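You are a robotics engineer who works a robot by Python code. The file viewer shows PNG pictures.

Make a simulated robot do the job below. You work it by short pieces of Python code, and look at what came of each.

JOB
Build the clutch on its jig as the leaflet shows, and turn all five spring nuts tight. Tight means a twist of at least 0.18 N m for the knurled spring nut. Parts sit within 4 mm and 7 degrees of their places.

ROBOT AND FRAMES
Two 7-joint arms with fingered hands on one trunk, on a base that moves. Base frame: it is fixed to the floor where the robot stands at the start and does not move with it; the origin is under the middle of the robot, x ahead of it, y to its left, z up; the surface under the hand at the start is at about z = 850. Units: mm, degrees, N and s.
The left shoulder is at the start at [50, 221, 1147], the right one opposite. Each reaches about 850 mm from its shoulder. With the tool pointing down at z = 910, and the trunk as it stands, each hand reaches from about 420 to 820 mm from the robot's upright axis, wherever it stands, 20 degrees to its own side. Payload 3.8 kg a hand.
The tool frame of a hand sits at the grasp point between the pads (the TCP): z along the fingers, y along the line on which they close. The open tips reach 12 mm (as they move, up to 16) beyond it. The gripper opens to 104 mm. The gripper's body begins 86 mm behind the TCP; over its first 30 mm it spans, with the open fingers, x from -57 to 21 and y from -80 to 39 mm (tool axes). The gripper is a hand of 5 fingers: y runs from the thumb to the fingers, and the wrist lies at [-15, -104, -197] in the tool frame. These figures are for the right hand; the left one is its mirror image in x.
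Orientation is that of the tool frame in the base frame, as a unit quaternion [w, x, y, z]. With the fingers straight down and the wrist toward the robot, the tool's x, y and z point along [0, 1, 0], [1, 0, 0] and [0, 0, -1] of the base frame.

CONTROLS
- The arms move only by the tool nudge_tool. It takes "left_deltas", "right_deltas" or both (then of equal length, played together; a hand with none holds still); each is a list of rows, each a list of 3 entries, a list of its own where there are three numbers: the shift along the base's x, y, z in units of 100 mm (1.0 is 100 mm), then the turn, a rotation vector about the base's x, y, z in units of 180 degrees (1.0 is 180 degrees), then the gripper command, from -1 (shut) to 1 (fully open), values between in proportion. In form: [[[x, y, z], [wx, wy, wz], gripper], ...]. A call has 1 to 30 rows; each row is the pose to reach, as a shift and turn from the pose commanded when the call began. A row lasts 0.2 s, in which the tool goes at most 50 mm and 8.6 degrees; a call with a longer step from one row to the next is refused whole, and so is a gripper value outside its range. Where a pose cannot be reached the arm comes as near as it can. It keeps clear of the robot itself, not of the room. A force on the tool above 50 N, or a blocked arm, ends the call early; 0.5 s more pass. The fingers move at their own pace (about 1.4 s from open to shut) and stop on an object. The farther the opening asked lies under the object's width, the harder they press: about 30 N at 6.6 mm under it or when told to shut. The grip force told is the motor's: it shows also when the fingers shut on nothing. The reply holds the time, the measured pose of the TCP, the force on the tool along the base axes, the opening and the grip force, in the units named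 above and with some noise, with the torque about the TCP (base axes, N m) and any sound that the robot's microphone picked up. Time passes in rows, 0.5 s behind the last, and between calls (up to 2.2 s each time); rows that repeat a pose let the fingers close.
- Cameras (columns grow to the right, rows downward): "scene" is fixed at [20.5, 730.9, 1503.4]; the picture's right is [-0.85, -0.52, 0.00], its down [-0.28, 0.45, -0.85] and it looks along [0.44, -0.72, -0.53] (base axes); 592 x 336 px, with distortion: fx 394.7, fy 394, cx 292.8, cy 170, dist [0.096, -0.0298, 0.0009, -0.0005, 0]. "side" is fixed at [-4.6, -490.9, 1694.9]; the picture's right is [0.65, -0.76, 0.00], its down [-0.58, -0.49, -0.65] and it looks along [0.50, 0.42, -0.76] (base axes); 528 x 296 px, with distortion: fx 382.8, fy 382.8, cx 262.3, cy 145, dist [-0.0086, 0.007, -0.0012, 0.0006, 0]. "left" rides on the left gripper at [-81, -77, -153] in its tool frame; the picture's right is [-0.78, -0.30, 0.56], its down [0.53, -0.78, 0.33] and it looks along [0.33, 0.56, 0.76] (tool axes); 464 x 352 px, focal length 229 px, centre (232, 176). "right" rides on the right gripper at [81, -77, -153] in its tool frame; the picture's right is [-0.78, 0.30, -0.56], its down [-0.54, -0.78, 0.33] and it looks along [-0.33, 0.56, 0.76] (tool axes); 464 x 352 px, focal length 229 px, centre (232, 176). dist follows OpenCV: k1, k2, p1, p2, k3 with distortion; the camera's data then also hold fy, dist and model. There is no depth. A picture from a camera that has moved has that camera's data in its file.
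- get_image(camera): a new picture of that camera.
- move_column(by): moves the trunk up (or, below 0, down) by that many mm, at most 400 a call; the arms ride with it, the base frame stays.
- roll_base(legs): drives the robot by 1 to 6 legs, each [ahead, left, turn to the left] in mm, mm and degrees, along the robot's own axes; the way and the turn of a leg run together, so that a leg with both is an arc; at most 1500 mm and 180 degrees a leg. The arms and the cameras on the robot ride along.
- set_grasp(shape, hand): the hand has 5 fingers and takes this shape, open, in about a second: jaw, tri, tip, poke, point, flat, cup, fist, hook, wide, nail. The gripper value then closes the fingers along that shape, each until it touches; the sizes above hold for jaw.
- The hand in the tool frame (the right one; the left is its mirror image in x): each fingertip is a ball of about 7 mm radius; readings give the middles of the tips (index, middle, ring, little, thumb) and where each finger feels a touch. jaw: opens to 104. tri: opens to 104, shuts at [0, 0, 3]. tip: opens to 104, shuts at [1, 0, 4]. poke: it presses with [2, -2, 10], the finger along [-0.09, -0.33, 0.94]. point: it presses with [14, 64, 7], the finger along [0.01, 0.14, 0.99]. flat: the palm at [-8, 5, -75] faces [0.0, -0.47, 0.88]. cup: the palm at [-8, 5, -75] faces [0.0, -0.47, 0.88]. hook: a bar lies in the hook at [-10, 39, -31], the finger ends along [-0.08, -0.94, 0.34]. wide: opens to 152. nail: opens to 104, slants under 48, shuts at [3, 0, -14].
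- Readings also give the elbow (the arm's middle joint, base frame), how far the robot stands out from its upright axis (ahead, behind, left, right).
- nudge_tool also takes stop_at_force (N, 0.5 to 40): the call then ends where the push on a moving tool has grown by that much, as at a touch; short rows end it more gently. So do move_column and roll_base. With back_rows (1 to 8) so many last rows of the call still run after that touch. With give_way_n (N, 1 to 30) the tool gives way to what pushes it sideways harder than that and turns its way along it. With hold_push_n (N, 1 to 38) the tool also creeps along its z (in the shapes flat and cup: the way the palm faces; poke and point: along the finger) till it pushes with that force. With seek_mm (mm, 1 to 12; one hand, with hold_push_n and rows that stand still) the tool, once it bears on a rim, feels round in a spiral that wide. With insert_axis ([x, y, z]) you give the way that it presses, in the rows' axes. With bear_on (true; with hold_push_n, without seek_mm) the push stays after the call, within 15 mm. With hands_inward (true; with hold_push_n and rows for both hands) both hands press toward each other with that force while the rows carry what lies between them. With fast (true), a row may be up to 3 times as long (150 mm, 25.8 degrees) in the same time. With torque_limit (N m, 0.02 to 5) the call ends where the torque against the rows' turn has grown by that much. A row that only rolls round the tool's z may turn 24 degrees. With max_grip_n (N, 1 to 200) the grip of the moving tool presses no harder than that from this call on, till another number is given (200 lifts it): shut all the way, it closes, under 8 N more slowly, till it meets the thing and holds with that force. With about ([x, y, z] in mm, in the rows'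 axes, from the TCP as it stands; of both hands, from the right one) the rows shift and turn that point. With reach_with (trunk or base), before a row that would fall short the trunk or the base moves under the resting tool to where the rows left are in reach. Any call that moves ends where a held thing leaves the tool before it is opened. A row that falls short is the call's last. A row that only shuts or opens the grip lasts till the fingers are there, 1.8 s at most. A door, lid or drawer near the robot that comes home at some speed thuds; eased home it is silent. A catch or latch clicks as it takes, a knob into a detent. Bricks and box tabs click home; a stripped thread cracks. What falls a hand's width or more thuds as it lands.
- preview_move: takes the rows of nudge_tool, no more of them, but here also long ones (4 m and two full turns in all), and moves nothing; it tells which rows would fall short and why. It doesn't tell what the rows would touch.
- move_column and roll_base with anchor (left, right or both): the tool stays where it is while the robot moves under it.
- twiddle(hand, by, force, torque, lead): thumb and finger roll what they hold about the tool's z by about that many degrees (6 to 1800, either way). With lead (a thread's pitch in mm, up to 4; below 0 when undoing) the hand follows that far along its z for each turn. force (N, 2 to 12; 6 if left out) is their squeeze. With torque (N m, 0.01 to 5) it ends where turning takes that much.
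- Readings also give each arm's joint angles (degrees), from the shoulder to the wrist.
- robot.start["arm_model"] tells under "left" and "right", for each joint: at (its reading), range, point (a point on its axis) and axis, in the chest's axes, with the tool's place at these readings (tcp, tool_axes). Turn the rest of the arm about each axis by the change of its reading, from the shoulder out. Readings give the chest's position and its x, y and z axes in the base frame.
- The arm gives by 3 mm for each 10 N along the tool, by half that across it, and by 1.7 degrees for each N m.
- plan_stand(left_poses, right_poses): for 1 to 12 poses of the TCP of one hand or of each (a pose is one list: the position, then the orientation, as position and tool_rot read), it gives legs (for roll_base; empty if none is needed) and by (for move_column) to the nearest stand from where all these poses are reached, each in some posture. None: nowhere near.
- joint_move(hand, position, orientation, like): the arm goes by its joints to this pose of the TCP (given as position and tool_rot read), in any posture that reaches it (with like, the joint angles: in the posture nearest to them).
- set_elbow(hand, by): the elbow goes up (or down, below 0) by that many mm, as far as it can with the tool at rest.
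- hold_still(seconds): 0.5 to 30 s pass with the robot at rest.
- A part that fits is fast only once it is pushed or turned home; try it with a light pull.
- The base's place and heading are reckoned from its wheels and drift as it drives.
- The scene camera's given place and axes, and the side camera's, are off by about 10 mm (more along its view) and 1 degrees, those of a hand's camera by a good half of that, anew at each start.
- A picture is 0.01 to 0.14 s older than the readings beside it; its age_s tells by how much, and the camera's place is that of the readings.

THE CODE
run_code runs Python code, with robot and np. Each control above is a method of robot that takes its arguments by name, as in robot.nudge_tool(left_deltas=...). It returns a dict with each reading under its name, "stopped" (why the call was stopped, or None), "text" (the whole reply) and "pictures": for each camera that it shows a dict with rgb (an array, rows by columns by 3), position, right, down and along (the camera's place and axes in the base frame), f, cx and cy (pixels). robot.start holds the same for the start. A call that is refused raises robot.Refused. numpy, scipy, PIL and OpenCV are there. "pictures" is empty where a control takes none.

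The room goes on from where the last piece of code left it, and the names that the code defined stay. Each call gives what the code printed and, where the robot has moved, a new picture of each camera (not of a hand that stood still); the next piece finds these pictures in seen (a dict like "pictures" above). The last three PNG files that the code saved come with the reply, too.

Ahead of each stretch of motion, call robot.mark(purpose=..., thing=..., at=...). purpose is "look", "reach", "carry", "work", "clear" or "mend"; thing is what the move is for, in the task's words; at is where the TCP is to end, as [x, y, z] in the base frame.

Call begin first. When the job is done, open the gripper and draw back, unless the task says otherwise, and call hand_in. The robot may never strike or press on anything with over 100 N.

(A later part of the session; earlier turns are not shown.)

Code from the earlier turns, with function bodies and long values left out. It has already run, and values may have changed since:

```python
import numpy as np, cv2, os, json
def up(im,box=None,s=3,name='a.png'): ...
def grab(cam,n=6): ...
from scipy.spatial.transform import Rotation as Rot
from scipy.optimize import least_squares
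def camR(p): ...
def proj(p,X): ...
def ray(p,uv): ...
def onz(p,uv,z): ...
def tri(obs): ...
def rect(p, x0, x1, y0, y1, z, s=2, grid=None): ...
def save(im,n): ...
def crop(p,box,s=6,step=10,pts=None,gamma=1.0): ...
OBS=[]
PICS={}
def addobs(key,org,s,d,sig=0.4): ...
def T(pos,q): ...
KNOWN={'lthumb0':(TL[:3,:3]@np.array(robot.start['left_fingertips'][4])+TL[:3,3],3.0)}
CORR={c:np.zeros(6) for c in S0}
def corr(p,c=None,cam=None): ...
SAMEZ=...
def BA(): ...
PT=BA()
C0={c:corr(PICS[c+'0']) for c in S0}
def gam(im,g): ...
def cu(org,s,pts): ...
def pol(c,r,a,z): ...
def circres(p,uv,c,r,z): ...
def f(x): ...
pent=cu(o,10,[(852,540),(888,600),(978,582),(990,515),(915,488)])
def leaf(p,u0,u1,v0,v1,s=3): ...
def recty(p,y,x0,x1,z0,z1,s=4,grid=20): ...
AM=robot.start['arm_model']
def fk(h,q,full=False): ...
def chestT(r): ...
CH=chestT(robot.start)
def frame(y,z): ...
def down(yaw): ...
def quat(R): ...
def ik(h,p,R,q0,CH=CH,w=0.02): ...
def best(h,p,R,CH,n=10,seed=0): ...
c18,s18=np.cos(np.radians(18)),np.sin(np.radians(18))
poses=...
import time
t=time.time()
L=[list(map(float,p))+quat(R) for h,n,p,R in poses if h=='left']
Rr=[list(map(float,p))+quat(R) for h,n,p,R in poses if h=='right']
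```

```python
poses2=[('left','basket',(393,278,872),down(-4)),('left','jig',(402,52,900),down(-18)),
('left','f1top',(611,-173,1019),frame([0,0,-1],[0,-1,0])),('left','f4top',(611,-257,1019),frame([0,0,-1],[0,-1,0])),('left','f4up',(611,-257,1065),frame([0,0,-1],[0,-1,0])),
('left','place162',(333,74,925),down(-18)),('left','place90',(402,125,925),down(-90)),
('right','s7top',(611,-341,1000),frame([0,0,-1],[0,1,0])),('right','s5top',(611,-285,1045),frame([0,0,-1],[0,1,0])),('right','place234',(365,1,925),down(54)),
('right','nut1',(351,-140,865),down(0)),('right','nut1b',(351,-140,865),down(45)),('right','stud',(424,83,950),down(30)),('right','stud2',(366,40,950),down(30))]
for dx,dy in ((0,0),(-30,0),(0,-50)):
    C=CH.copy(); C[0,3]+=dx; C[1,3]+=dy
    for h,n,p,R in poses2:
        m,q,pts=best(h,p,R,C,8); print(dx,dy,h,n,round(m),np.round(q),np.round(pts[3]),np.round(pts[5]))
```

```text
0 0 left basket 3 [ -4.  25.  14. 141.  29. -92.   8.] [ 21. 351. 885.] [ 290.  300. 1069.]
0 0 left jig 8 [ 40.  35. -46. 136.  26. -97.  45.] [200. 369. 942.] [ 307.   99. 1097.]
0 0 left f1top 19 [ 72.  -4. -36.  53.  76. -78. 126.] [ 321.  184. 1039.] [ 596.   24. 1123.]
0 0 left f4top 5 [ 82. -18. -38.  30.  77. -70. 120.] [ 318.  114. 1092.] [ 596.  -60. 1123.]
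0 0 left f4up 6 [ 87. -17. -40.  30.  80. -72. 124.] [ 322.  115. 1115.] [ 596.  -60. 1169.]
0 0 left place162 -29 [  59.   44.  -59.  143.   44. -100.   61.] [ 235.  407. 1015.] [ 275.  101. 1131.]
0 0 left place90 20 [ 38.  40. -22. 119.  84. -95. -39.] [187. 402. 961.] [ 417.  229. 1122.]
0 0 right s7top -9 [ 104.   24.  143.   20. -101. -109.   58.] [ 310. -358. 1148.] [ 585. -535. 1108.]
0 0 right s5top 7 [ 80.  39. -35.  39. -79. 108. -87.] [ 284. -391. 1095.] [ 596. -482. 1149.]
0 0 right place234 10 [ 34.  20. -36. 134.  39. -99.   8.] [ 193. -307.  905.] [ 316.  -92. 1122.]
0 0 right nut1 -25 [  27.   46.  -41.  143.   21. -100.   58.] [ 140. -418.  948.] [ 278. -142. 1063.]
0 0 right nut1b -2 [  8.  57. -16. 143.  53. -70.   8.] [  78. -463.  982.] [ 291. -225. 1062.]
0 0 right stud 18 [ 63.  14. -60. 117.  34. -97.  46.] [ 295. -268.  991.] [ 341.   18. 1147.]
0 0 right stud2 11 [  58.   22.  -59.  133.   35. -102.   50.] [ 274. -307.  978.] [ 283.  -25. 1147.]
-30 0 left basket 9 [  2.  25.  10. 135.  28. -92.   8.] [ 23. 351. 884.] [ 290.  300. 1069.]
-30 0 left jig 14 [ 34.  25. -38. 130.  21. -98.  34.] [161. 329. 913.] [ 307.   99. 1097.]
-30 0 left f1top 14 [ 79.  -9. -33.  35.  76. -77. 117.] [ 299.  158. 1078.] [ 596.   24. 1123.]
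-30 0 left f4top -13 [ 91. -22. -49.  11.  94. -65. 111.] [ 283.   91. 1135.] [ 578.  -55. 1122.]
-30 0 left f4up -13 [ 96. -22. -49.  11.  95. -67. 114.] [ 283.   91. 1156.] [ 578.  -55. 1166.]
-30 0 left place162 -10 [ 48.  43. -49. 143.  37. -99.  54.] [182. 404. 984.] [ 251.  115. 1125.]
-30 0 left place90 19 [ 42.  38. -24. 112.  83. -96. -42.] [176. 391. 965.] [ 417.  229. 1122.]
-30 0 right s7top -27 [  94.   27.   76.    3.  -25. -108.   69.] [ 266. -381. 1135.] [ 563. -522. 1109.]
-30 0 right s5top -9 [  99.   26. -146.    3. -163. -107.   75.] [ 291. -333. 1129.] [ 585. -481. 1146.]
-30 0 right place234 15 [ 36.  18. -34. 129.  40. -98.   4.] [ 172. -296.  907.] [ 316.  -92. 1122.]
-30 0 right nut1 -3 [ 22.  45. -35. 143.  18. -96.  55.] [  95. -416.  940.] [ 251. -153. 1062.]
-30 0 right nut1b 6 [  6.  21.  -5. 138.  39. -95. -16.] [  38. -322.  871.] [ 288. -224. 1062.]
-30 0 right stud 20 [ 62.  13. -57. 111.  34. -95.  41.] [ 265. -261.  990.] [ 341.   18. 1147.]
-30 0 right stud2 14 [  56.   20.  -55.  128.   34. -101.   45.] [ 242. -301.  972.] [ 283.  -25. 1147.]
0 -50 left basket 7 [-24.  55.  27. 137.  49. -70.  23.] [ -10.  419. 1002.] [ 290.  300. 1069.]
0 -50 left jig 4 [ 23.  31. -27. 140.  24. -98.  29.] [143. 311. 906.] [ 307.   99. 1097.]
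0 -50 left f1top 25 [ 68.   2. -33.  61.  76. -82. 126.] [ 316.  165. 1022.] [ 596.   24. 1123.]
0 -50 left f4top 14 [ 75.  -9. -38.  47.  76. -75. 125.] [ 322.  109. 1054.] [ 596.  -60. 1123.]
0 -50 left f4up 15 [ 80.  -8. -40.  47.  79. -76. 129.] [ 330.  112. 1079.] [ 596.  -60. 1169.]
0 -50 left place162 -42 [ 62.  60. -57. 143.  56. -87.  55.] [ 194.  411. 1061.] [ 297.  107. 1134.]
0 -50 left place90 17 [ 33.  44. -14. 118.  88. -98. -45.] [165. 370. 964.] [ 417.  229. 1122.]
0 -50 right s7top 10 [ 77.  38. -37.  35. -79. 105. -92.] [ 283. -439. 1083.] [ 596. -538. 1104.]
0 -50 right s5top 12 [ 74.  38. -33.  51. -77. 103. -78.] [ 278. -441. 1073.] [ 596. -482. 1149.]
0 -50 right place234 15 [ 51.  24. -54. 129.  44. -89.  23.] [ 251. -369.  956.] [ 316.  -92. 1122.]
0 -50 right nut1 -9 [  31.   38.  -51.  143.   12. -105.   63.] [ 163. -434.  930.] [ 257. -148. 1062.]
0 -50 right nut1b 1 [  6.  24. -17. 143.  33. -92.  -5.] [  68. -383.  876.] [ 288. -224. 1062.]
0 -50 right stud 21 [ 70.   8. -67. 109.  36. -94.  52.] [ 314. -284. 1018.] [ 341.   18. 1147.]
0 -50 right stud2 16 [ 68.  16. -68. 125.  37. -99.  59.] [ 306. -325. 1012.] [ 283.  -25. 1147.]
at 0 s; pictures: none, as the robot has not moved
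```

```python
def hz(yaw,pitch,up=True):
    a,b=np.radians([yaw,pitch]); z=np.array([np.cos(a)*np.cos(b),np.sin(a)*np.cos(b),-np.sin(b)]); return frame([0,0,-1],z)
Rpick=frame([0,-1,0],[c18,0,-s18])
poses3=[('right','f1',(532,-173,972),Rpick),('right','f1up',(532,-173,1025),Rpick),('right','s7',(545,-341,957),Rpick),
('right','over',(353,-15,985),hz(54,0)),('right','place',(353,-15,925),hz(54,8)),('right','place40',(353,-15,920),hz(54,40)),
('left','red',(616,-28,872),down(-20)),('right','red',(616,-28,872),down(10)),('left','far',(440,104,905),down(-30))]
for dx in (-100,-120):
    C=CH.copy(); C[0,3]+=dx
    for h,n,p,R in poses3:
        m,q,pts=best(h,p,R,C,8); print(dx,h,n,round(m),np.round(q),np.round(pts[3]),np.round(pts[5]))
```

```text
-100 right f1 20 [ 27.  -3. -23. 102. -59. -76. 132.] [  68. -193.  880.] [ 340.  -69. 1019.]
-100 right f1up 17 [ 31.  -6. -21. 105. -58. -78. 124.] [  87. -178.  891.] [ 340.  -69. 1072.]
-100 right s7 38 [ 23.  15.  -8. 104. -38. -64. 129.] [  52. -292.  881.] [ 353. -237. 1004.]
-100 right over 7 [  37.   51.  -40.  137. -127.   59.   11.] [  68. -435.  983.] [ 225. -166. 1089.]
-100 right place 12 [  33.   45.  -41.  132. -131.   66.    7.] [  62. -415.  956.] [ 235. -152. 1056.]
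-100 right place40 10 [  66.   34.  -60.  118.   66.  -98. -162.] [ 175. -364. 1022.] [ 292.  -74. 1127.]
-100 left red 17 [ 78.  -6. -47.  33.  35. -58.  11.] [ 227.  166. 1066.] [ 523.   22. 1069.]
-100 right red 25 [ 73.   2. -46.  47.  28. -64.  22.] [ 223. -209. 1040.] [ 516.  -61. 1069.]
-100 left far 36 [ 50.  36. -39. 108.  46. -79.  16.] [133. 377. 979.] [ 357.  169. 1102.]
-120 right f1 18 [ 30.  -5. -21.  97. -59. -74. 133.] [  62. -186.  887.] [ 340.  -69. 1019.]
-120 right f1up 15 [ 34.  -8. -19. 100. -58. -76. 125.] [  80. -173.  899.] [ 340.  -69. 1072.]
-120 right s7 37 [ 27.  14.  -8. 100. -39. -62. 129.] [  49. -286.  886.] [ 353. -237. 1004.]
-120 right over 11 [  40.   49.  -41.  133. -125.   58.   10.] [  59. -430.  985.] [ 225. -166. 1089.]
-120 right place 16 [  37.   45.  -43.  128. -129.   64.    6.] [  56. -413.  964.] [ 235. -152. 1056.]
-120 right place40 8 [  68.   33.  -61.  113.   67.  -97. -164.] [ 161. -360. 1029.] [ 292.  -74. 1127.]
-120 left red -6 [  92.  -10.  -99.   16.  -90.   44. -171.] [ 210.  140. 1111.] [ 515.   23. 1068.]
-120 right red 20 [ 78.  -3. -45.  32.  30. -59.  18.] [ 210. -184. 1067.] [ 516.  -61. 1069.]
-120 left far 37 [ 53.  34. -40. 103.  47. -78.  14.] [124. 368. 983.] [ 357.  169. 1102.]
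at 0 s; pictures: none, as the robot has not moved
```

```python
def ikfree(h,p,R,q0,CH,j3):
    # unconstrained, joint 3 fixed
    Ci=np.linalg.inv(CH); pc=Ci[:3,:3]@p+Ci[:3,3]; Rc=Ci[:3,:3]@R; q=np.array(q0,float); q[2]=j3
    for it in range(60):
        E,pts,ax=fk(h,q,True); e=np.r_[pc-E[:3,3],200*Rot.from_matrix(Rc@E[:3,:3].T).as_rotvec()]
        if np.linalg.norm(e)<0.2: break
        J=np.vstack([np.cross(ax,E[:3,3]-pts).T,200*ax.T]); J[:,2]=0
        dq=np.degrees(J.T@np.linalg.solve(J@J.T+100*np.eye(6),e)); dq*=min(1,15/max(1e-9,np.abs(dq).max())); q+=dq
    return q,np.linalg.norm(e),pts@CH[:3,:3].T+CH[:3,3]
C=CH.copy(); C[0,3]-=100
for n,p,R,q0 in [('pick',(532,-173,972),Rpick,[27,-3,-23,102,-59,-76,132]),('pickS',(545,-341,957),Rpick,[23,15,-8,104,-38,-64,129]),('place54',(353,-15,925),hz(54,8),[33,45,-41,132,49,-66,187]),('place30',(353,-15,925),hz(30,8),[33,45,-41,132,49,-66,187]),('place80',(353,-15,925),hz(80,8),[33,45,-41,132,49,-66,187]),('place54p35',(353,-15,920),hz(54,35),[33,45,-41,132,49,-66,187])]:
    print(n)
    for j3 in (-70,-50,-30,-10,10):
        q,e,pts=ikfree('right',np.array(p,float),R,q0,C,j3); print('  ',round(e),np.round(q),np.round(pts[3]))
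```

```text
pick
   0 [  63.   32.  -70.  102.  -16. -103.  167.] [ 171. -351. 1002.]
   0 [ 46.  23. -50. 102. -33. -97. 152.] [ 136. -314.  939.]
   0 [ 31.   6. -30. 102. -51. -83. 137.] [  88. -235.  888.]
   0 [ 21. -22. -10. 102. -72. -59. 124.] [  39. -107.  891.]
   0 [ 21. -50.  10. 102. -92. -35. 120.] [ 22.  -3. 965.]
pickS
   0 [ 62.  56. -70. 104.  -8. -83. 173.] [ 105. -450. 1046.]
   0 [ 46.  51. -50. 104. -15. -81. 163.] [  90. -434. 1000.]
   0 [ 33.  39. -30. 104. -24. -76. 150.] [  71. -396.  944.]
   0 [ 24.  18. -10. 104. -37. -66. 132.] [  54. -307.  885.]
   0 [ 24. -11.  10. 104. -48. -48. 109.] [  56. -171.  877.]
place54
   0 [ 61.  57. -70. 132.  53. -51. 202.] [ 100. -453. 1046.]
   0 [ 41.  51. -50. 132.  51. -60. 193.] [  77. -434.  988.]
   0 [ 23.  34. -30. 132.  45. -75. 178.] [  37. -372.  910.]
   0 [  6. -12. -10. 132.  20. -99. 141.] [ -31. -155.  861.]
   0 [  6. -69.  10. 132. -21. -98.  89.] [ -25.   50. 1038.]
place30
   0 [ 56.  46. -70. 137.  25. -74. 234.] [ 122. -410. 1002.]
   0 [ 33.  36. -50. 137.  19. -81. 217.] [  74. -373.  928.]
   0 [  8.   6. -30. 137.   4. -88. 184.] [ -26. -239.  855.]
   33 [ -8. -47. -10. 135. -14. -89. 126.] [ -70.   40. 1014.]
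   31 [ -16. -133.   10.  135.  -35.  -51.   53.] [  22.   38. 1263.]
place80
   0 [ 66.  58. -70. 118.  92. -50. 150.] [ 108. -453. 1059.]
   0 [ 48.  52. -50. 118.  85. -61. 150.] [  93. -436. 1007.]
   0 [ 32.  38. -30. 118.  74. -76. 147.] [  72. -390.  939.]
   0 [  21.    9.  -10.  118.   54. -101.  135.] [  44. -263.  872.]
   0 [-34. 171.  10. 118.  71.  32. 215.] [ 164. -263. 1344.]
place54p35
   0 [ 74.  41. -70. 121.  69. -85. 201.] [ 171. -393. 1057.]
   0 [  54.   32.  -50.  121.   58. -100.  194.] [ 150. -357.  980.]
   0 [  35.   11.  -30.  121.   34. -118.  175.] [ 105. -260.  900.]
   0 [  18.  -36.  -10.  121.  -25. -122.  124.] [ 20. -45. 923.]
   0 [ 18. -78.  10. 121. -62. -95.  95.] [ -10.   63. 1088.]
at 0 s; pictures: none, as the robot has not moved
```

```python
robot.mark(purpose="reach",thing="working stand for the clutch basket and jig",at=[507,78,1108])
r=robot.roll_base(legs=[[-100,0,0]])
print(r['text'])
LAST=r
```

```text
clock: 1.6
left_position: [505.5, 77.4, 1108.5]
left_tool_rot: [0.0, 0.707, 0.707, 0.001]
left_force: [-1.2, -0.6, -0.9]
left_moment: [0.02, -0.04, 0.01]
left_width: 104.0
left_grasp_force: 0.1
left_shape: jaw
left_fingertips: [[-5.9, 57.1, 2.9], [11.2, 59.0, 3.8], [28.4, 59.9, -0.2], [43.3, 57.2, -18.9], [0.2, -59.5, 2.1]]
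left_joint angles: [78.1, 8.9, -31.1, 85.5, 24.6, -109.6, 31.9]
left_elbow: [234.5, 248.4, 1072.3]
right_position: [378.1, -335.0, 1146.0]
right_tool_rot: [0.0, 0.707, 0.707, 0.001]
right_force: [0.4, 0.8, 0.0]
right_moment: [0.02, 0.01, -0.03]
right_width: 103.9
right_grasp_force: 0.1
right_shape: jaw
right_fingertips: [[6.1, 57.8, 3.0], [-10.9, 58.5, 3.7], [-28.5, 58.9, -0.8], [-43.2, 56.9, -18.7], [-0.4, -58.6, 1.7]]
right_joint angles: [3.6, 112.0, 26.8, 111.2, 100.0, -68.8, 31.9]
right_elbow: [-14.5, -486.8, 1267.5]
trunk travel left (down, up): [-225.0, 231.0]
robot x, y, heading: [-98.6, -1.4, -0.2]
stands out: [681.0, 358.0, 321.0, 563.0]
chest position: [-91.3, -0.8, 1151.8]
chest axes: [[0.9903, -0.0012, -0.1386], [0.0012, 1.0, 0.0001], [0.1386, -0.0002, 0.9903]]
at 2 s; pictures: scene, right, left, side
```

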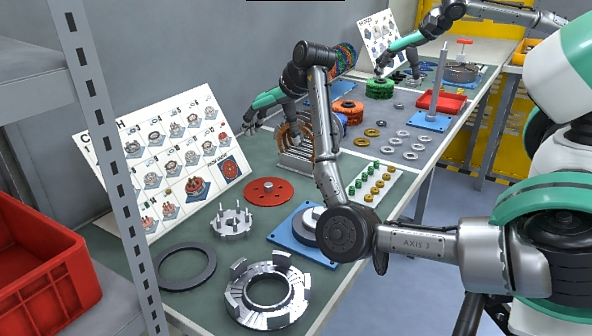

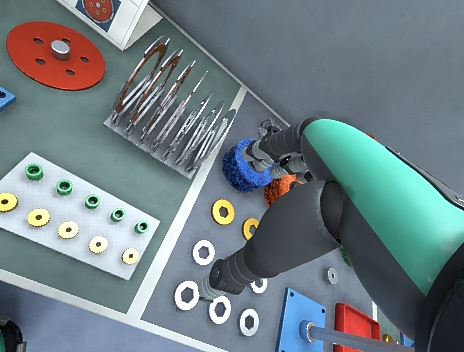

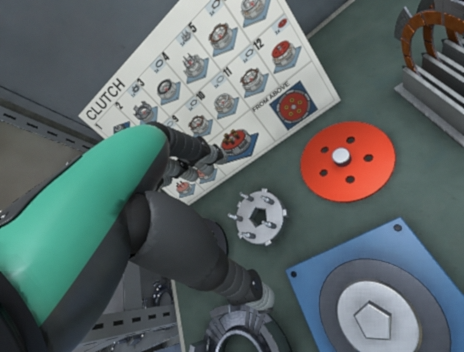

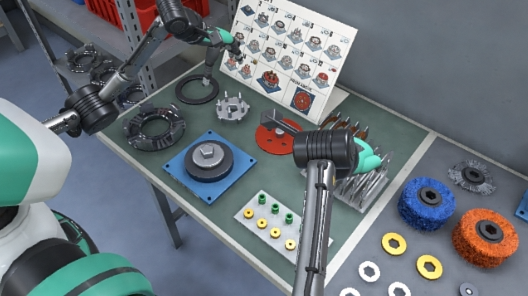

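```python
S1={c:grab(c,6) for c in ['scene','side','left','right']}
for c in ('left','right'): PICS[c+'1']=dict(S1[c],cam=c)
def showpts(key,box,s,name,gamma=1):
    p=corr(PICS[key]); save(crop(PICS[key],box,s,pts=proj(p,np.array(list(PT.values()))),gamma=gamma),name)
save(crop(S1['left'],(190,160,464,352),5),'a.png')
save(crop(S1['left'],(220,0,464,210),5),'b.png')
save(crop(S1['right'],(0,0,340,352),4),'c.png')
```

```text
at 2 s; pictures: a.png, b.png, c.png
```

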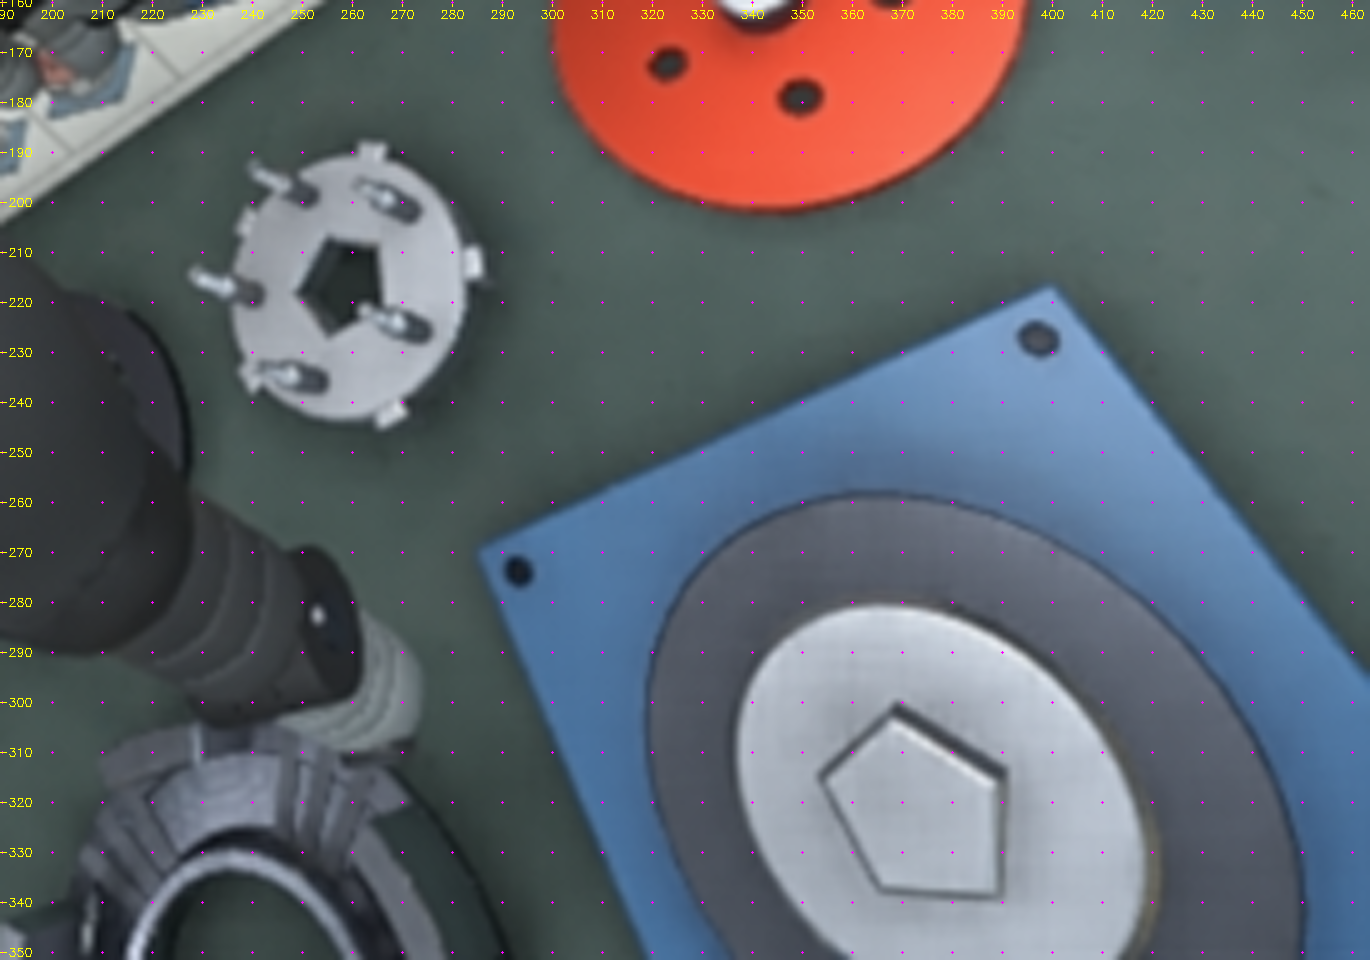

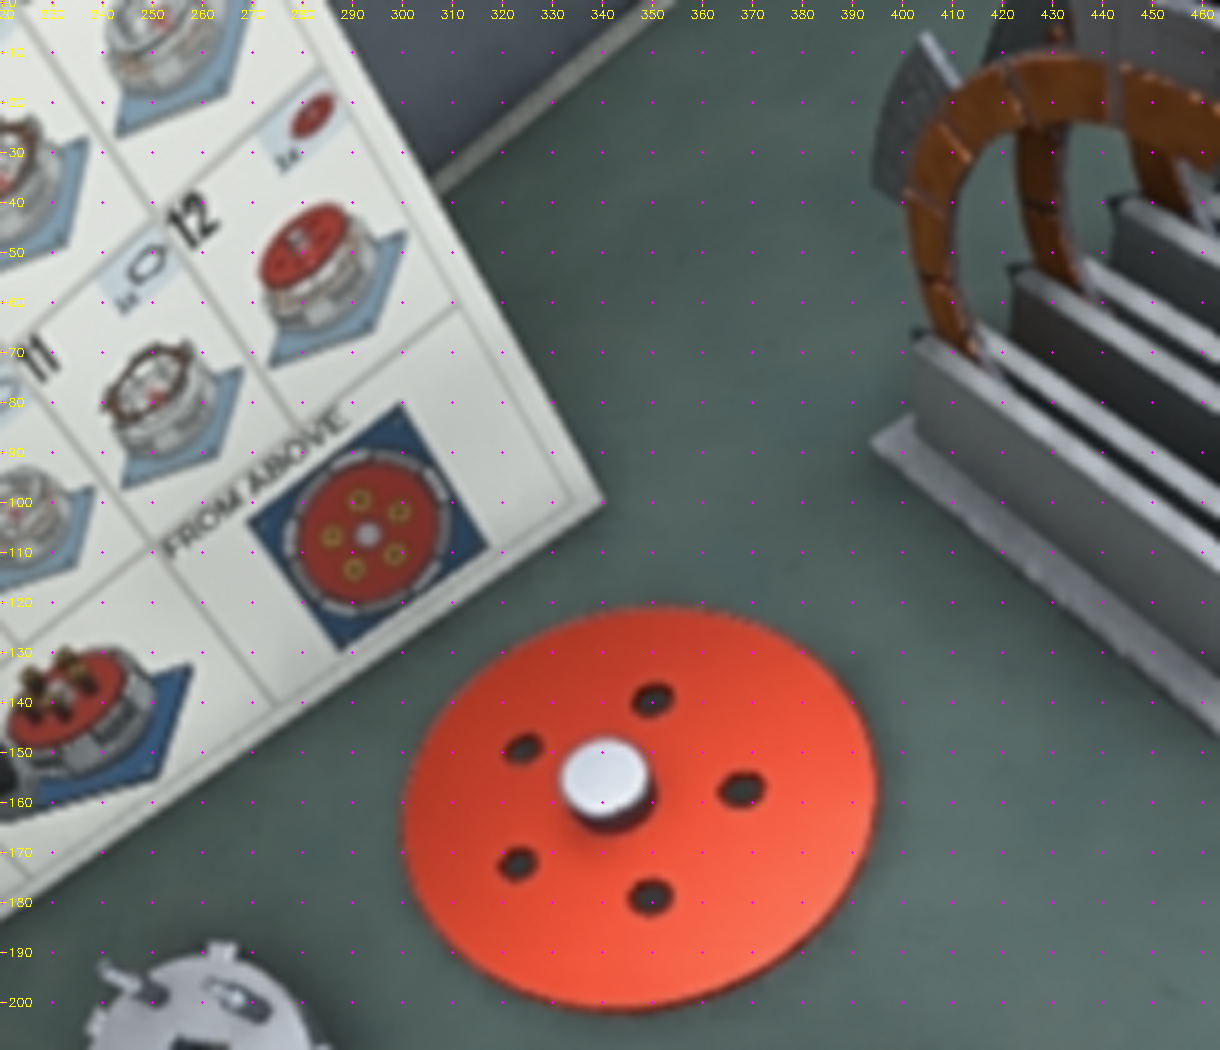

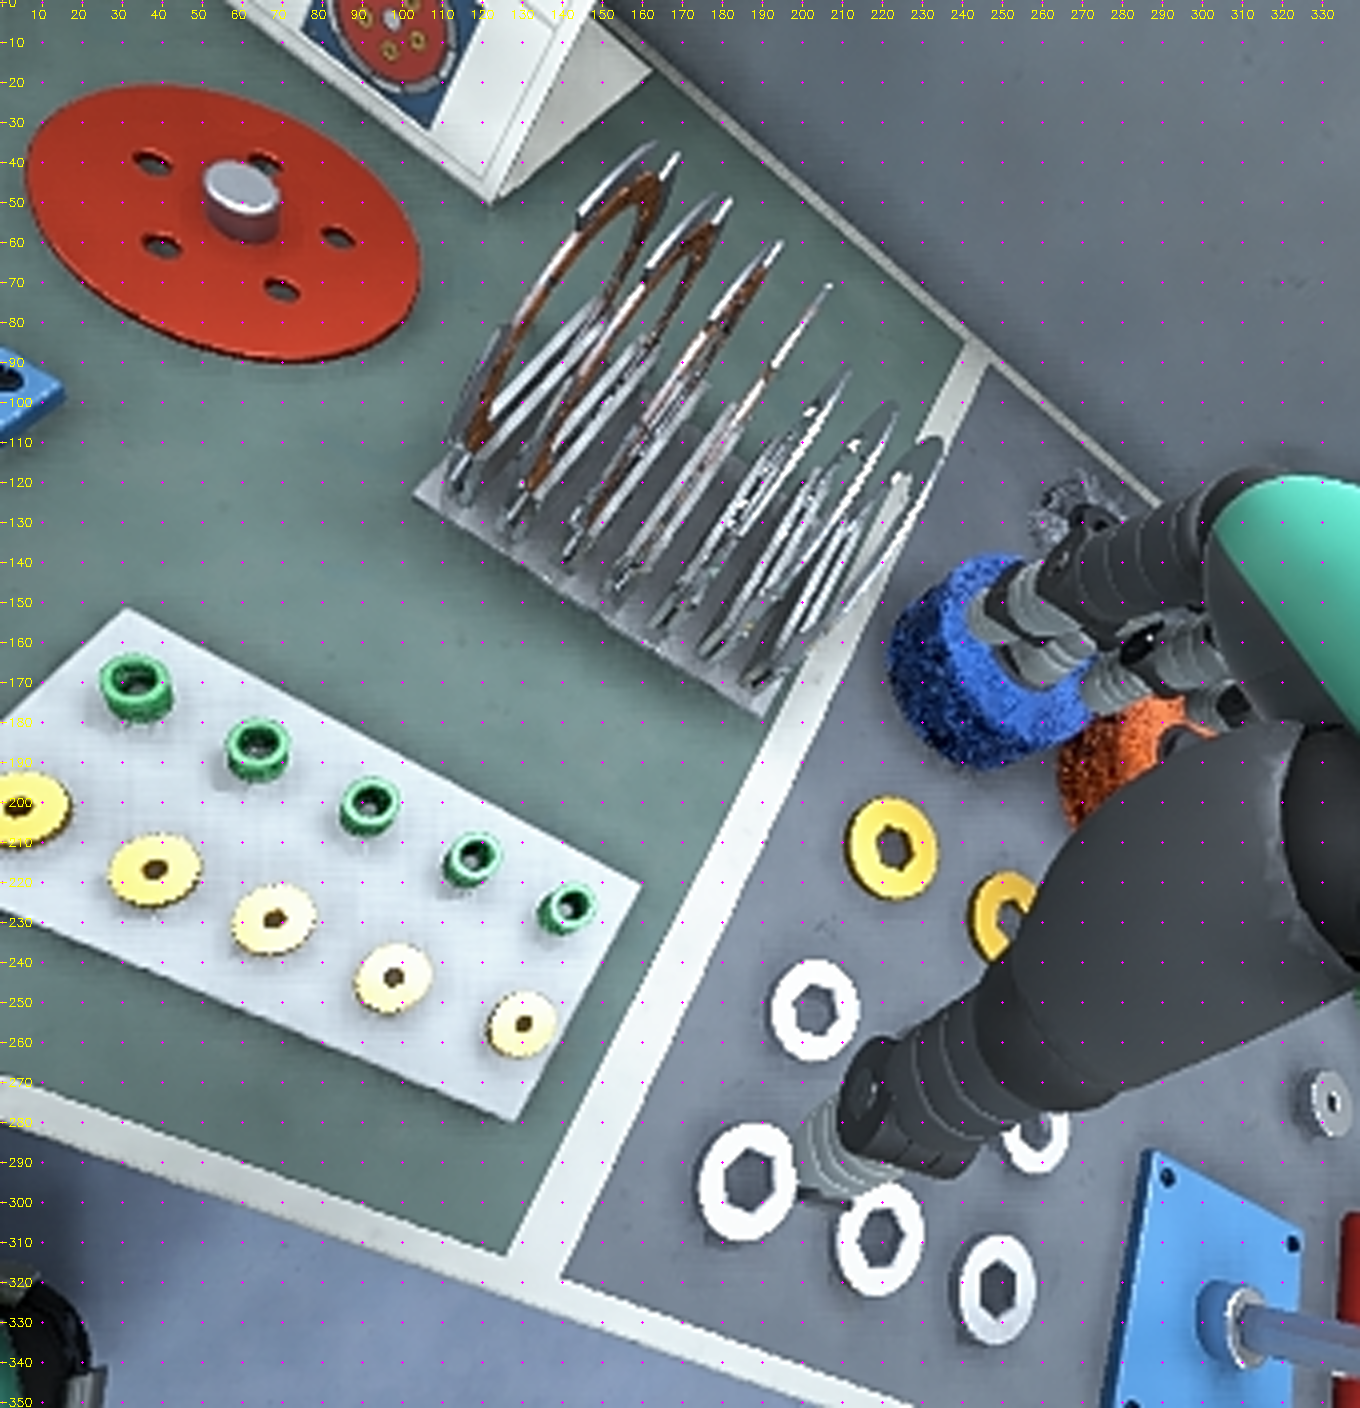

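```python
addobs('left1',(190,160),5,dict(jFL=(518,571),jFR=(1038,338)))
addobs('left1',(220,0),5,dict(h1=(517,864),h2=(523,748),h3=(652,699),h4=(741,789),h5=(650,896),knob=(604,776),lBR=(605,502),lC=(368,535),rFL=(870,441)))
addobs('left0',(200,80),5,dict(rFL=(1214,240)))
addobs('right1',(0,0),4,dict(h1=(152,162),h3=(338,237),h4=(281,290),h5=(161,246),knob=(241,186),lBR=(493,203),lC=(392,20),rNL=(412,493),rNR=(761,719),tFL=(127,606),tFR=(642,884),tNR=(514,1123),
 s1=(133,679),s2=(257,740),s3=(371,799),s4=(475,855),s5=(569,905),n1=(19,806),n2=(155,869),n3=(275,918),n4=(394,977),n5=(524,1024),g1=(893,847),w1=(815,1010),bo=(1168,1177),mFR=(966,342),mG=(987,362)))
addobs('right0',(0,30),4,dict(rNR=(680,763)))
PD={}  # per picture correction
ODO=np.zeros(3)
def odo(p,o):
    R=Rot.from_euler('z',o[2],degrees=True).as_matrix(); q=dict(p); q['position']=R@p['position']+[o[0],o[1],0]
    for k in('right','down','along'): q[k]=R@p[k]
    return q
def getp(k,C=None,pd=None,o=None):
    p=PICS[k]; C=C or CORR
    if k in('left0','right0'): p=odo(p,ODO if o is None else o)
    d=(PD if pd is None else pd).get(k,np.zeros(6))
    return corr(p,C[p['cam']]+d)
def BA():
    global ODO
    names=sorted(set(o[1] for o in OBS)); cams=list(CORR)
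    X0=[]
    for n in names:
        ob=[(getp(k),uv) for k,m,uv,s in OBS if m==n]
        X0.append(PT[n] if n in PT else tri(ob)[0] if len(ob)>1 else onz(ob[0][0],ob[0][1],860)[0])
    keys=[k for k in PICS if any(o[0]==k for o in OBS)]; idx={k:[i for i,o in enumerate(OBS) if o[0]==k] for k in keys}
    hk=[k for k in keys if PICS[k]['cam'] in('left','right')]; n0=27+6*len(hk)
    I={k:([names.index(OBS[i][1]) for i in idx[k]],np.array([OBS[i][2] for i in idx[k]]),np.array([OBS[i][3] for i in idx[k]])[:,None]) for k in keys}
    def f(x):
        C={c:x[6*i:6*i+6] for i,c in enumerate(cams)}; pd={k:x[27+6*i:33+6*i] for i,k in enumerate(hk)}; X=x[n0:].reshape(-1,3); r=[]
        for k in keys:
            p=getp(k,C,pd,x[24:27]); r.append(((proj(p,X[I[k][0]])-I[k][1])/I[k][2]).ravel())
        for c in cams:
            s=np.array([7,7,12,.7,.7,.7])*(0.55 if c in('left','right') else 1); r.append(C[c]/s)
        r.append(x[24:27]/[2,2,0.2])
        for k in hk: r.append(pd[k]/[.4,.4,.4,.08,.08,.08])
        for g in SAMEZ:
            z=X[[names.index(n) for n in g],2]; r.append((z-z.mean())/0.3)
        for n,(v,s) in KNOWN.items(): r.append((X[names.index(n)]-v)/s)
        return np.concatenate(r)
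    s=least_squares(f,np.r_[np.concatenate([CORR[c] for c in cams]),ODO,np.concatenate([PD.get(k,np.zeros(6)) for k in hk]),np.ravel(X0)],loss='soft_l1',f_scale=2)
    for i,c in enumerate(cams): CORR[c]=s.x[6*i:6*i+6]
    ODO=s.x[24:27]
    for i,k in enumerate(hk): PD[k]=s.x[27+6*i:33+6*i]
    print('cost',round(s.cost,1),len(s.fun),{c:np.round(CORR[c],2) for c in cams},ODO)
    P_=dict(zip(names,s.x[n0:].reshape(-1,3)))
    for k,m,uv,sg in OBS:
        e=proj(getp(k),P_[m])-uv
        if np.abs(e).max()>1.0: print('  bad',k,m,e)
    return P_
PT=BA()
for n in ['jFL','jFR','jNL','jNR','h1','knob','n1','s1','tFL','mFR','rNL','rFL','rNR','lthumb0']: print(n,PT[n])
print(PD)
L1=getp('left1'); sd=getp('side0'); sc=getp('scene0')
def fitcirc(obs,x0):
    s=least_squares(lambda x:np.concatenate([circres(p,uv,x[:2],x[2],x[3]) for p,uv in obs]),x0); return s.x,np.round(s.fun,1)
print('ped',fitcirc([(sd,cu((115,95),10,[(697,660),(760,775),(930,830),(1110,775),(1181,630),(1110,505),(950,453),(770,520)])),(L1,cu((190,160),5,[(647,715),(690,575),(870,492),(1100,562),(1250,730),(1303,900),(700,915)]))],[402,52,68,885]))
print('journal',fitcirc([(sd,cu((115,95),10,[(774,600),(820,690),(920,722),(1040,680),(1091,590),(1050,505),(940,477),(830,510)])),(L1,cu((190,160),5,[(738,750),(775,645),(885,605),(1030,655),(1120,760),(1146,870),(790,920)]))],[402,52,43,900]))
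pv=cu((190,160),5,[(893,716),(997,786),(997,893),(882,886),(824,780)])
pb=cu((190,160),5,[(896,702),(1008,772),(1003,900),(879,892),(817,776)])
for nm,uv,z in(('top',pv,917),('bot',pb,901)):
    X=onz(L1,uv,z); d=X[:,:2]-X[:,:2].mean(0); print(nm,X.mean(0),np.hypot(*d.T),np.degrees(np.arctan2(d[:,1],d[:,0]))%72)
print(tri([(L1,pv.mean(0)),(sd,pent.mean(0))]))
```

```text
cost 34.5 364 {'scene': array([-9.76, -8.25,  1.49, -0.88,  1.27,  0.53]), 'side': array([-2.98, -0.25, -7.05, -0.46, -0.09,  0.06]), 'left': array([-0.2 ,  3.65,  8.48,  0.29,  0.08, -0.02]), 'right': array([-1.09,  3.02,  3.8 ,  0.53,  0.19,  0.57])} [ 0.52 -1.02  0.04]
jFL [483.74 134.12 864.63]
jFR [483.72 -31.17 864.59]
jNL [318.53 133.71 864.55]
jNR [318.52 -31.79 864.59]
h1 [612.47   9.39 859.33]
knob [614.6  -28.76 879.71]
n1 [ 350.22 -140.15  871.35]
s1 [ 401.89 -140.06  883.79]
tFL [ 430.68 -113.98  859.22]
mFR [ 917.25 -363.14  858.36]
rNL [ 541.37 -158.95  860.06]
rFL [ 678.88 -158.36  860.34]
rNR [ 542.85 -358.1   854.89]
lthumb0 [ 548.07   76.81 1107.74]
{'left0': array([-0.01, -0.14,  0.04, -0.01,  0.02,  0.05]), 'right0': array([ 0.1 , -0.  , -0.27,  0.04,  0.01,  0.04]), 'left1': array([ 0.01,  0.17, -0.02,  0.03, -0.02, -0.05]), 'right1': array([-0.11,  0.03,  0.29, -0.02, -0.  , -0.01])}
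ped (array([401.55,  50.9 ,  66.92, 884.45]), array([-0.6, -2. , -0.7,  2.1, -0.8, -2.2,  0.5, -0.2,  0.1,  0.3, -0.3,  0.8,  0.1,  0.7,  2.3]))
journal (array([400.16,  51.38,  42.26, 902.76]), array([-0.6, -0.5,  1.4,  1.6,  1.8,  2.4,  0.5,  0.5, -2.1, -1.5, -1.6, -0.9, -1.2, -1.8,  2. ]))
top [399.26  52.26 917.  ] [18.66 17.79 18.48 18.29 18.53] [53.61 53.31 55.97 53.98 55.05]
bot [398.36  53.9  901.  ] [21.73 21.55 21.16 21.72 21.28] [51.4  56.54 52.99 53.94 56.66]
(array([400.08,  50.37, 924.53]), [array([ 0.21, -0.63]), array([-0.26, -0.03])])
at 2 s; pictures: none, as the robot has not moved
```

```python
PICS['side1']=dict(S1['side'],cam='side'); PICS['scene1']=dict(S1['scene'],cam='scene')
def basket_pts(c,a0,z0,R=90.3,ri=78.3,ro=89.2,hw=14.2,H=38,rb=43.8,rb2=49,hb=16,hf=7):
    t=np.arange(0,360,5); P=[pol(c,R,t,z0),pol(c,rb,t,z0+hb),pol(c,rb2,t,z0+hb),pol(c,rb2,t,z0+hf),pol(c,rb,t,z0)]
    for k in range(5):
        a=a0+72*k+np.linspace(-hw,hw,7); P+= [pol(c,ri,a,z0+H),pol(c,ro,a,z0+H)]
    return np.vstack(P)
B=basket_pts((392.5,277.5),-4,856)
save(crop(S1['scene'],(210,240,325,336),11,pts=proj(sc,B)),'a.png')
save(np.vstack([crop(S1['left'],(180,290,310,352),10,pts=proj(L1,B)),crop(S1['left'],(180,290,310,352),10,gamma=0.7)]),'b.png')
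save(np.hstack([crop(S1['side'],(118,95,192,156),9,pts=proj(sd,B),gamma=0.7),crop(S1['side'],(118,95,192,156),9,gamma=0.7)]),'c.png')
```

```text
at 2 s; pictures: a.png, b.png, c.png
```

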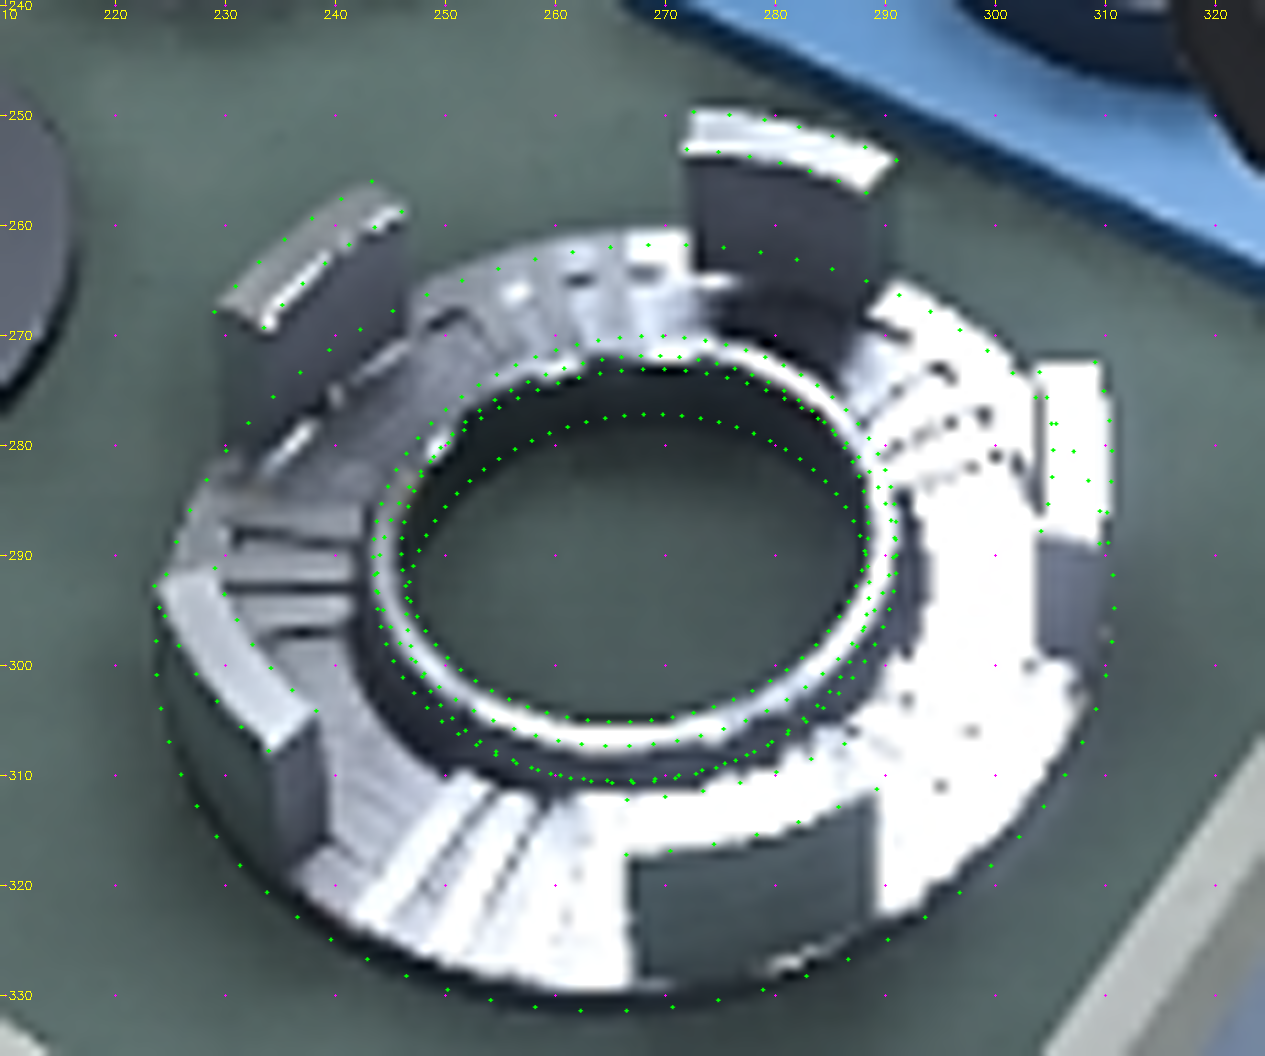

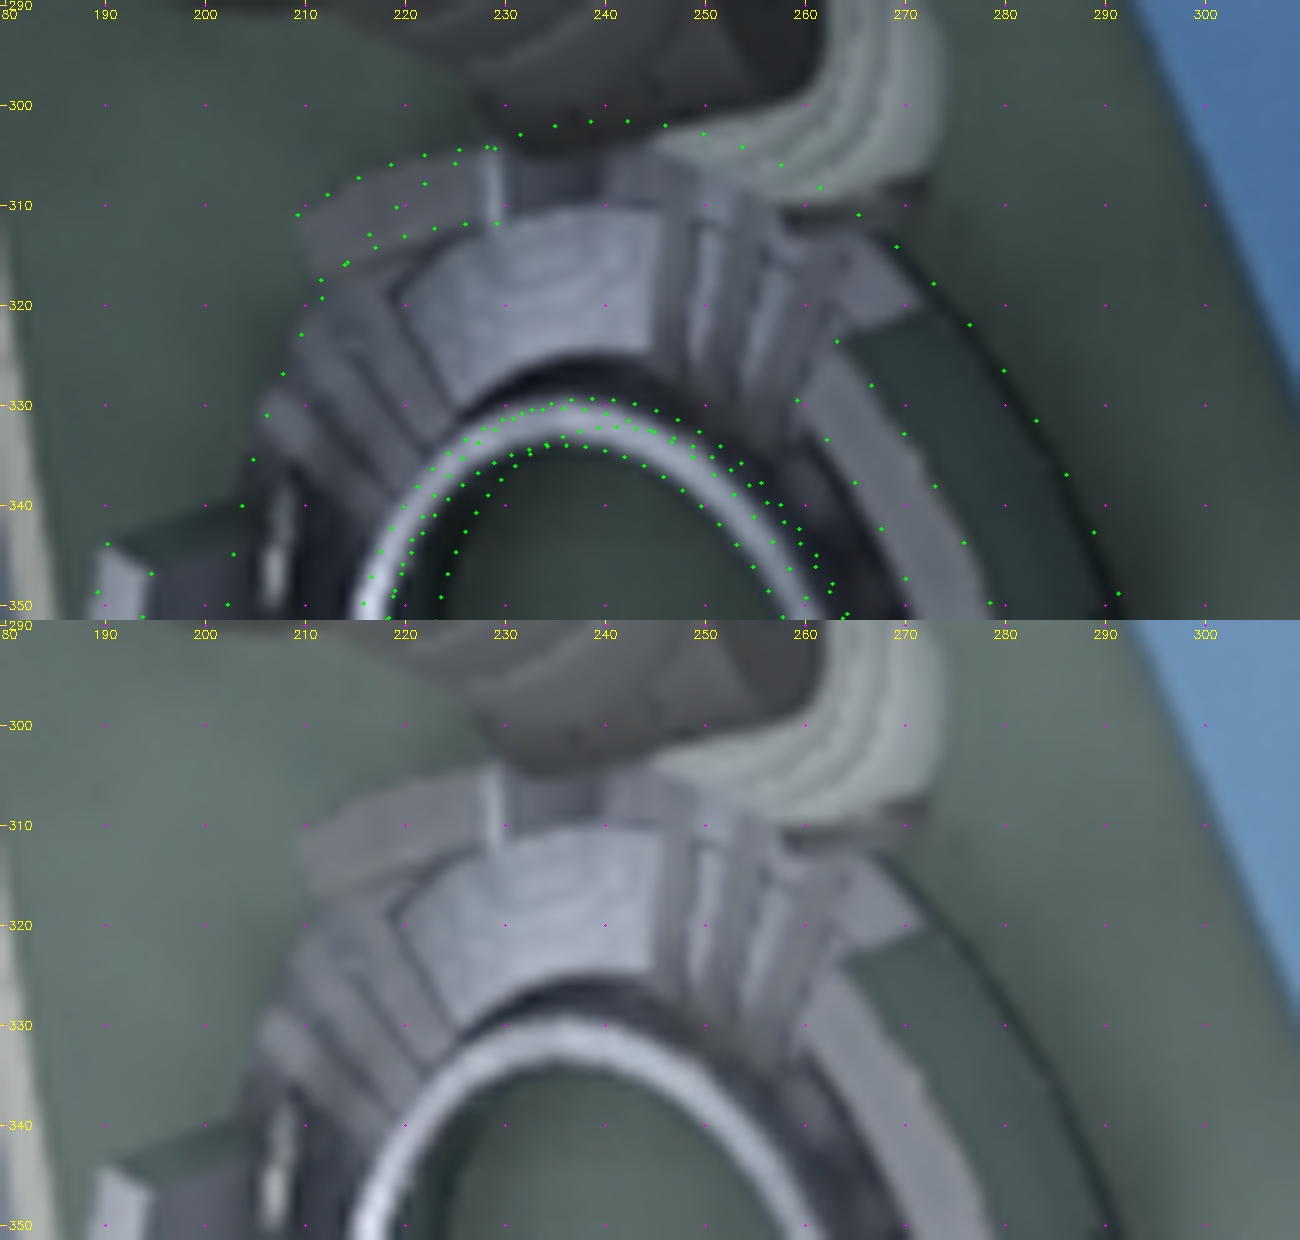

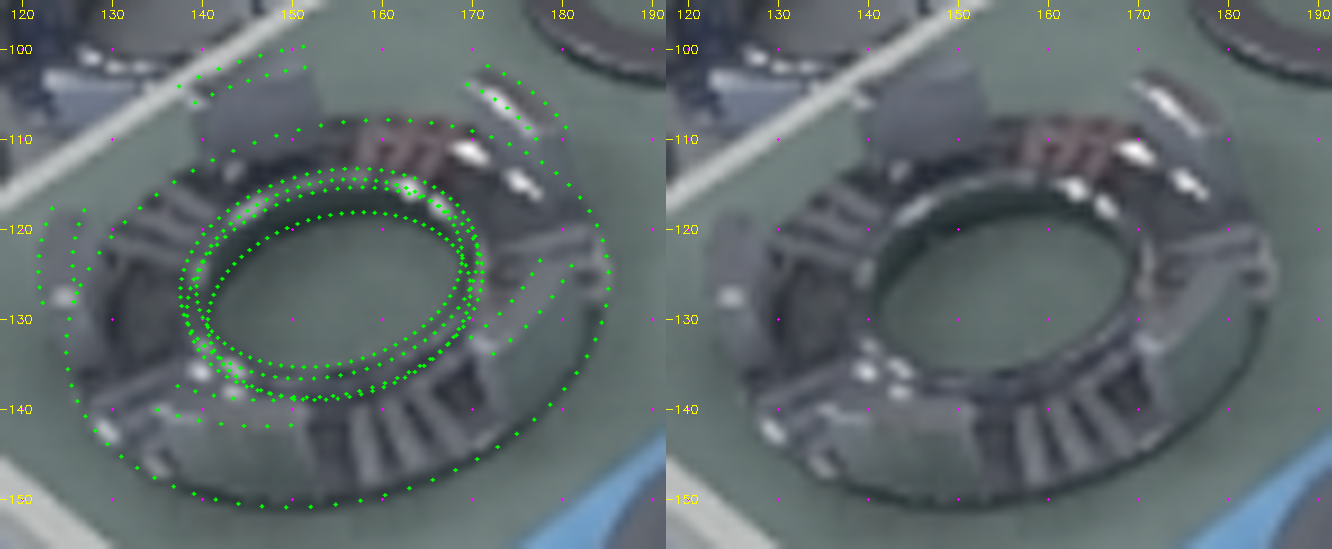

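```python
def azline(p,uvs):
    d=ray(p,uvs); a=np.degrees(np.arctan2(d[:,1],d[:,0])); return a
print(azline(sc,[(67,2),(110,165),(150,310)]), sc['position'])
print(azline(sd,[(126,8),(138,50),(150,88)]), sd['position'])
a1=np.radians(azline(sc,[(67,2),(110,165),(150,310)]).mean()); a2=np.radians(azline(sd,[(126,8),(138,50),(150,88)]).mean())
t=np.linalg.solve(np.array([[np.cos(a1),-np.cos(a2)],[np.sin(a1),-np.sin(a2)]]),(sd['position']-sc['position'])[:2]); print('post',sc['position'][:2]+t[0]*np.array([np.cos(a1),np.sin(a1)]))
save(crop(S1['side'],(0,0,260,160),5,20,gamma=0.8),'a.png')
CH=chestT(LAST)
bc=np.array([392.5,277.5]); JC=np.array([400.5,51.3])
for nm,c,off in(('pick',bc,-4),('place',JC,-18)):
  for h,a in(('left',72),('left',144),('right',288),('right',216)):
    a=a+off; p=pol(c,83.7,a,882 if nm=='pick' else 945)
    m,q,pts=best(h,p,down(a+180),CH,8); print(nm,h,a,round(m),np.round(q),np.round(pts[3]),np.round(pts[5]))
```

```text
[-29.67 -29.04 -29.05] [  31.78  731.2  1509.58]
[61.39 61.39 61.2 ] [  -9.89 -491.48 1700.41]
post [511.7  462.38]
pick left 68 11 [  74.   49.  -58.   54.  105. -104. -106.] [ 149.  423. 1077.] [ 477.  446. 1079.]
pick left 140 26 [ -3.  56.  18. 118.  77. -74. -24.] [-54. 468. 990.] [ 258.  410. 1079.]
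pick right 284 9 [ 77. -14. -59.  41.  81. -76. -59.] [ 212. -126. 1063.] [ 453.   99. 1079.]
pick right 212 15 [ 68.  -8. -76.  87.  29. -82.  53.] [ 199. -154. 1011.] [ 241.  165. 1079.]
place left 54 12 [  85.   25.  -65.   56.  107. -103.  -91.] [ 221.  318. 1098.] [ 523.  195. 1142.]
place left 126 22 [ 45.  46. -30. 122.  69. -82.  -3.] [ 96. 421. 992.] [ 302.  212. 1142.]
place right 270 23 [ 61.  23. -39.  92.  78. -92. -40.] [ 182. -319.  998.] [ 415. -137. 1142.]
place right 198 12 [  59.   21.  -57.  124.   31. -103.   54.] [ 176. -304.  982.] [ 226.  -21. 1142.]
at 2 s; pictures: a.png
```

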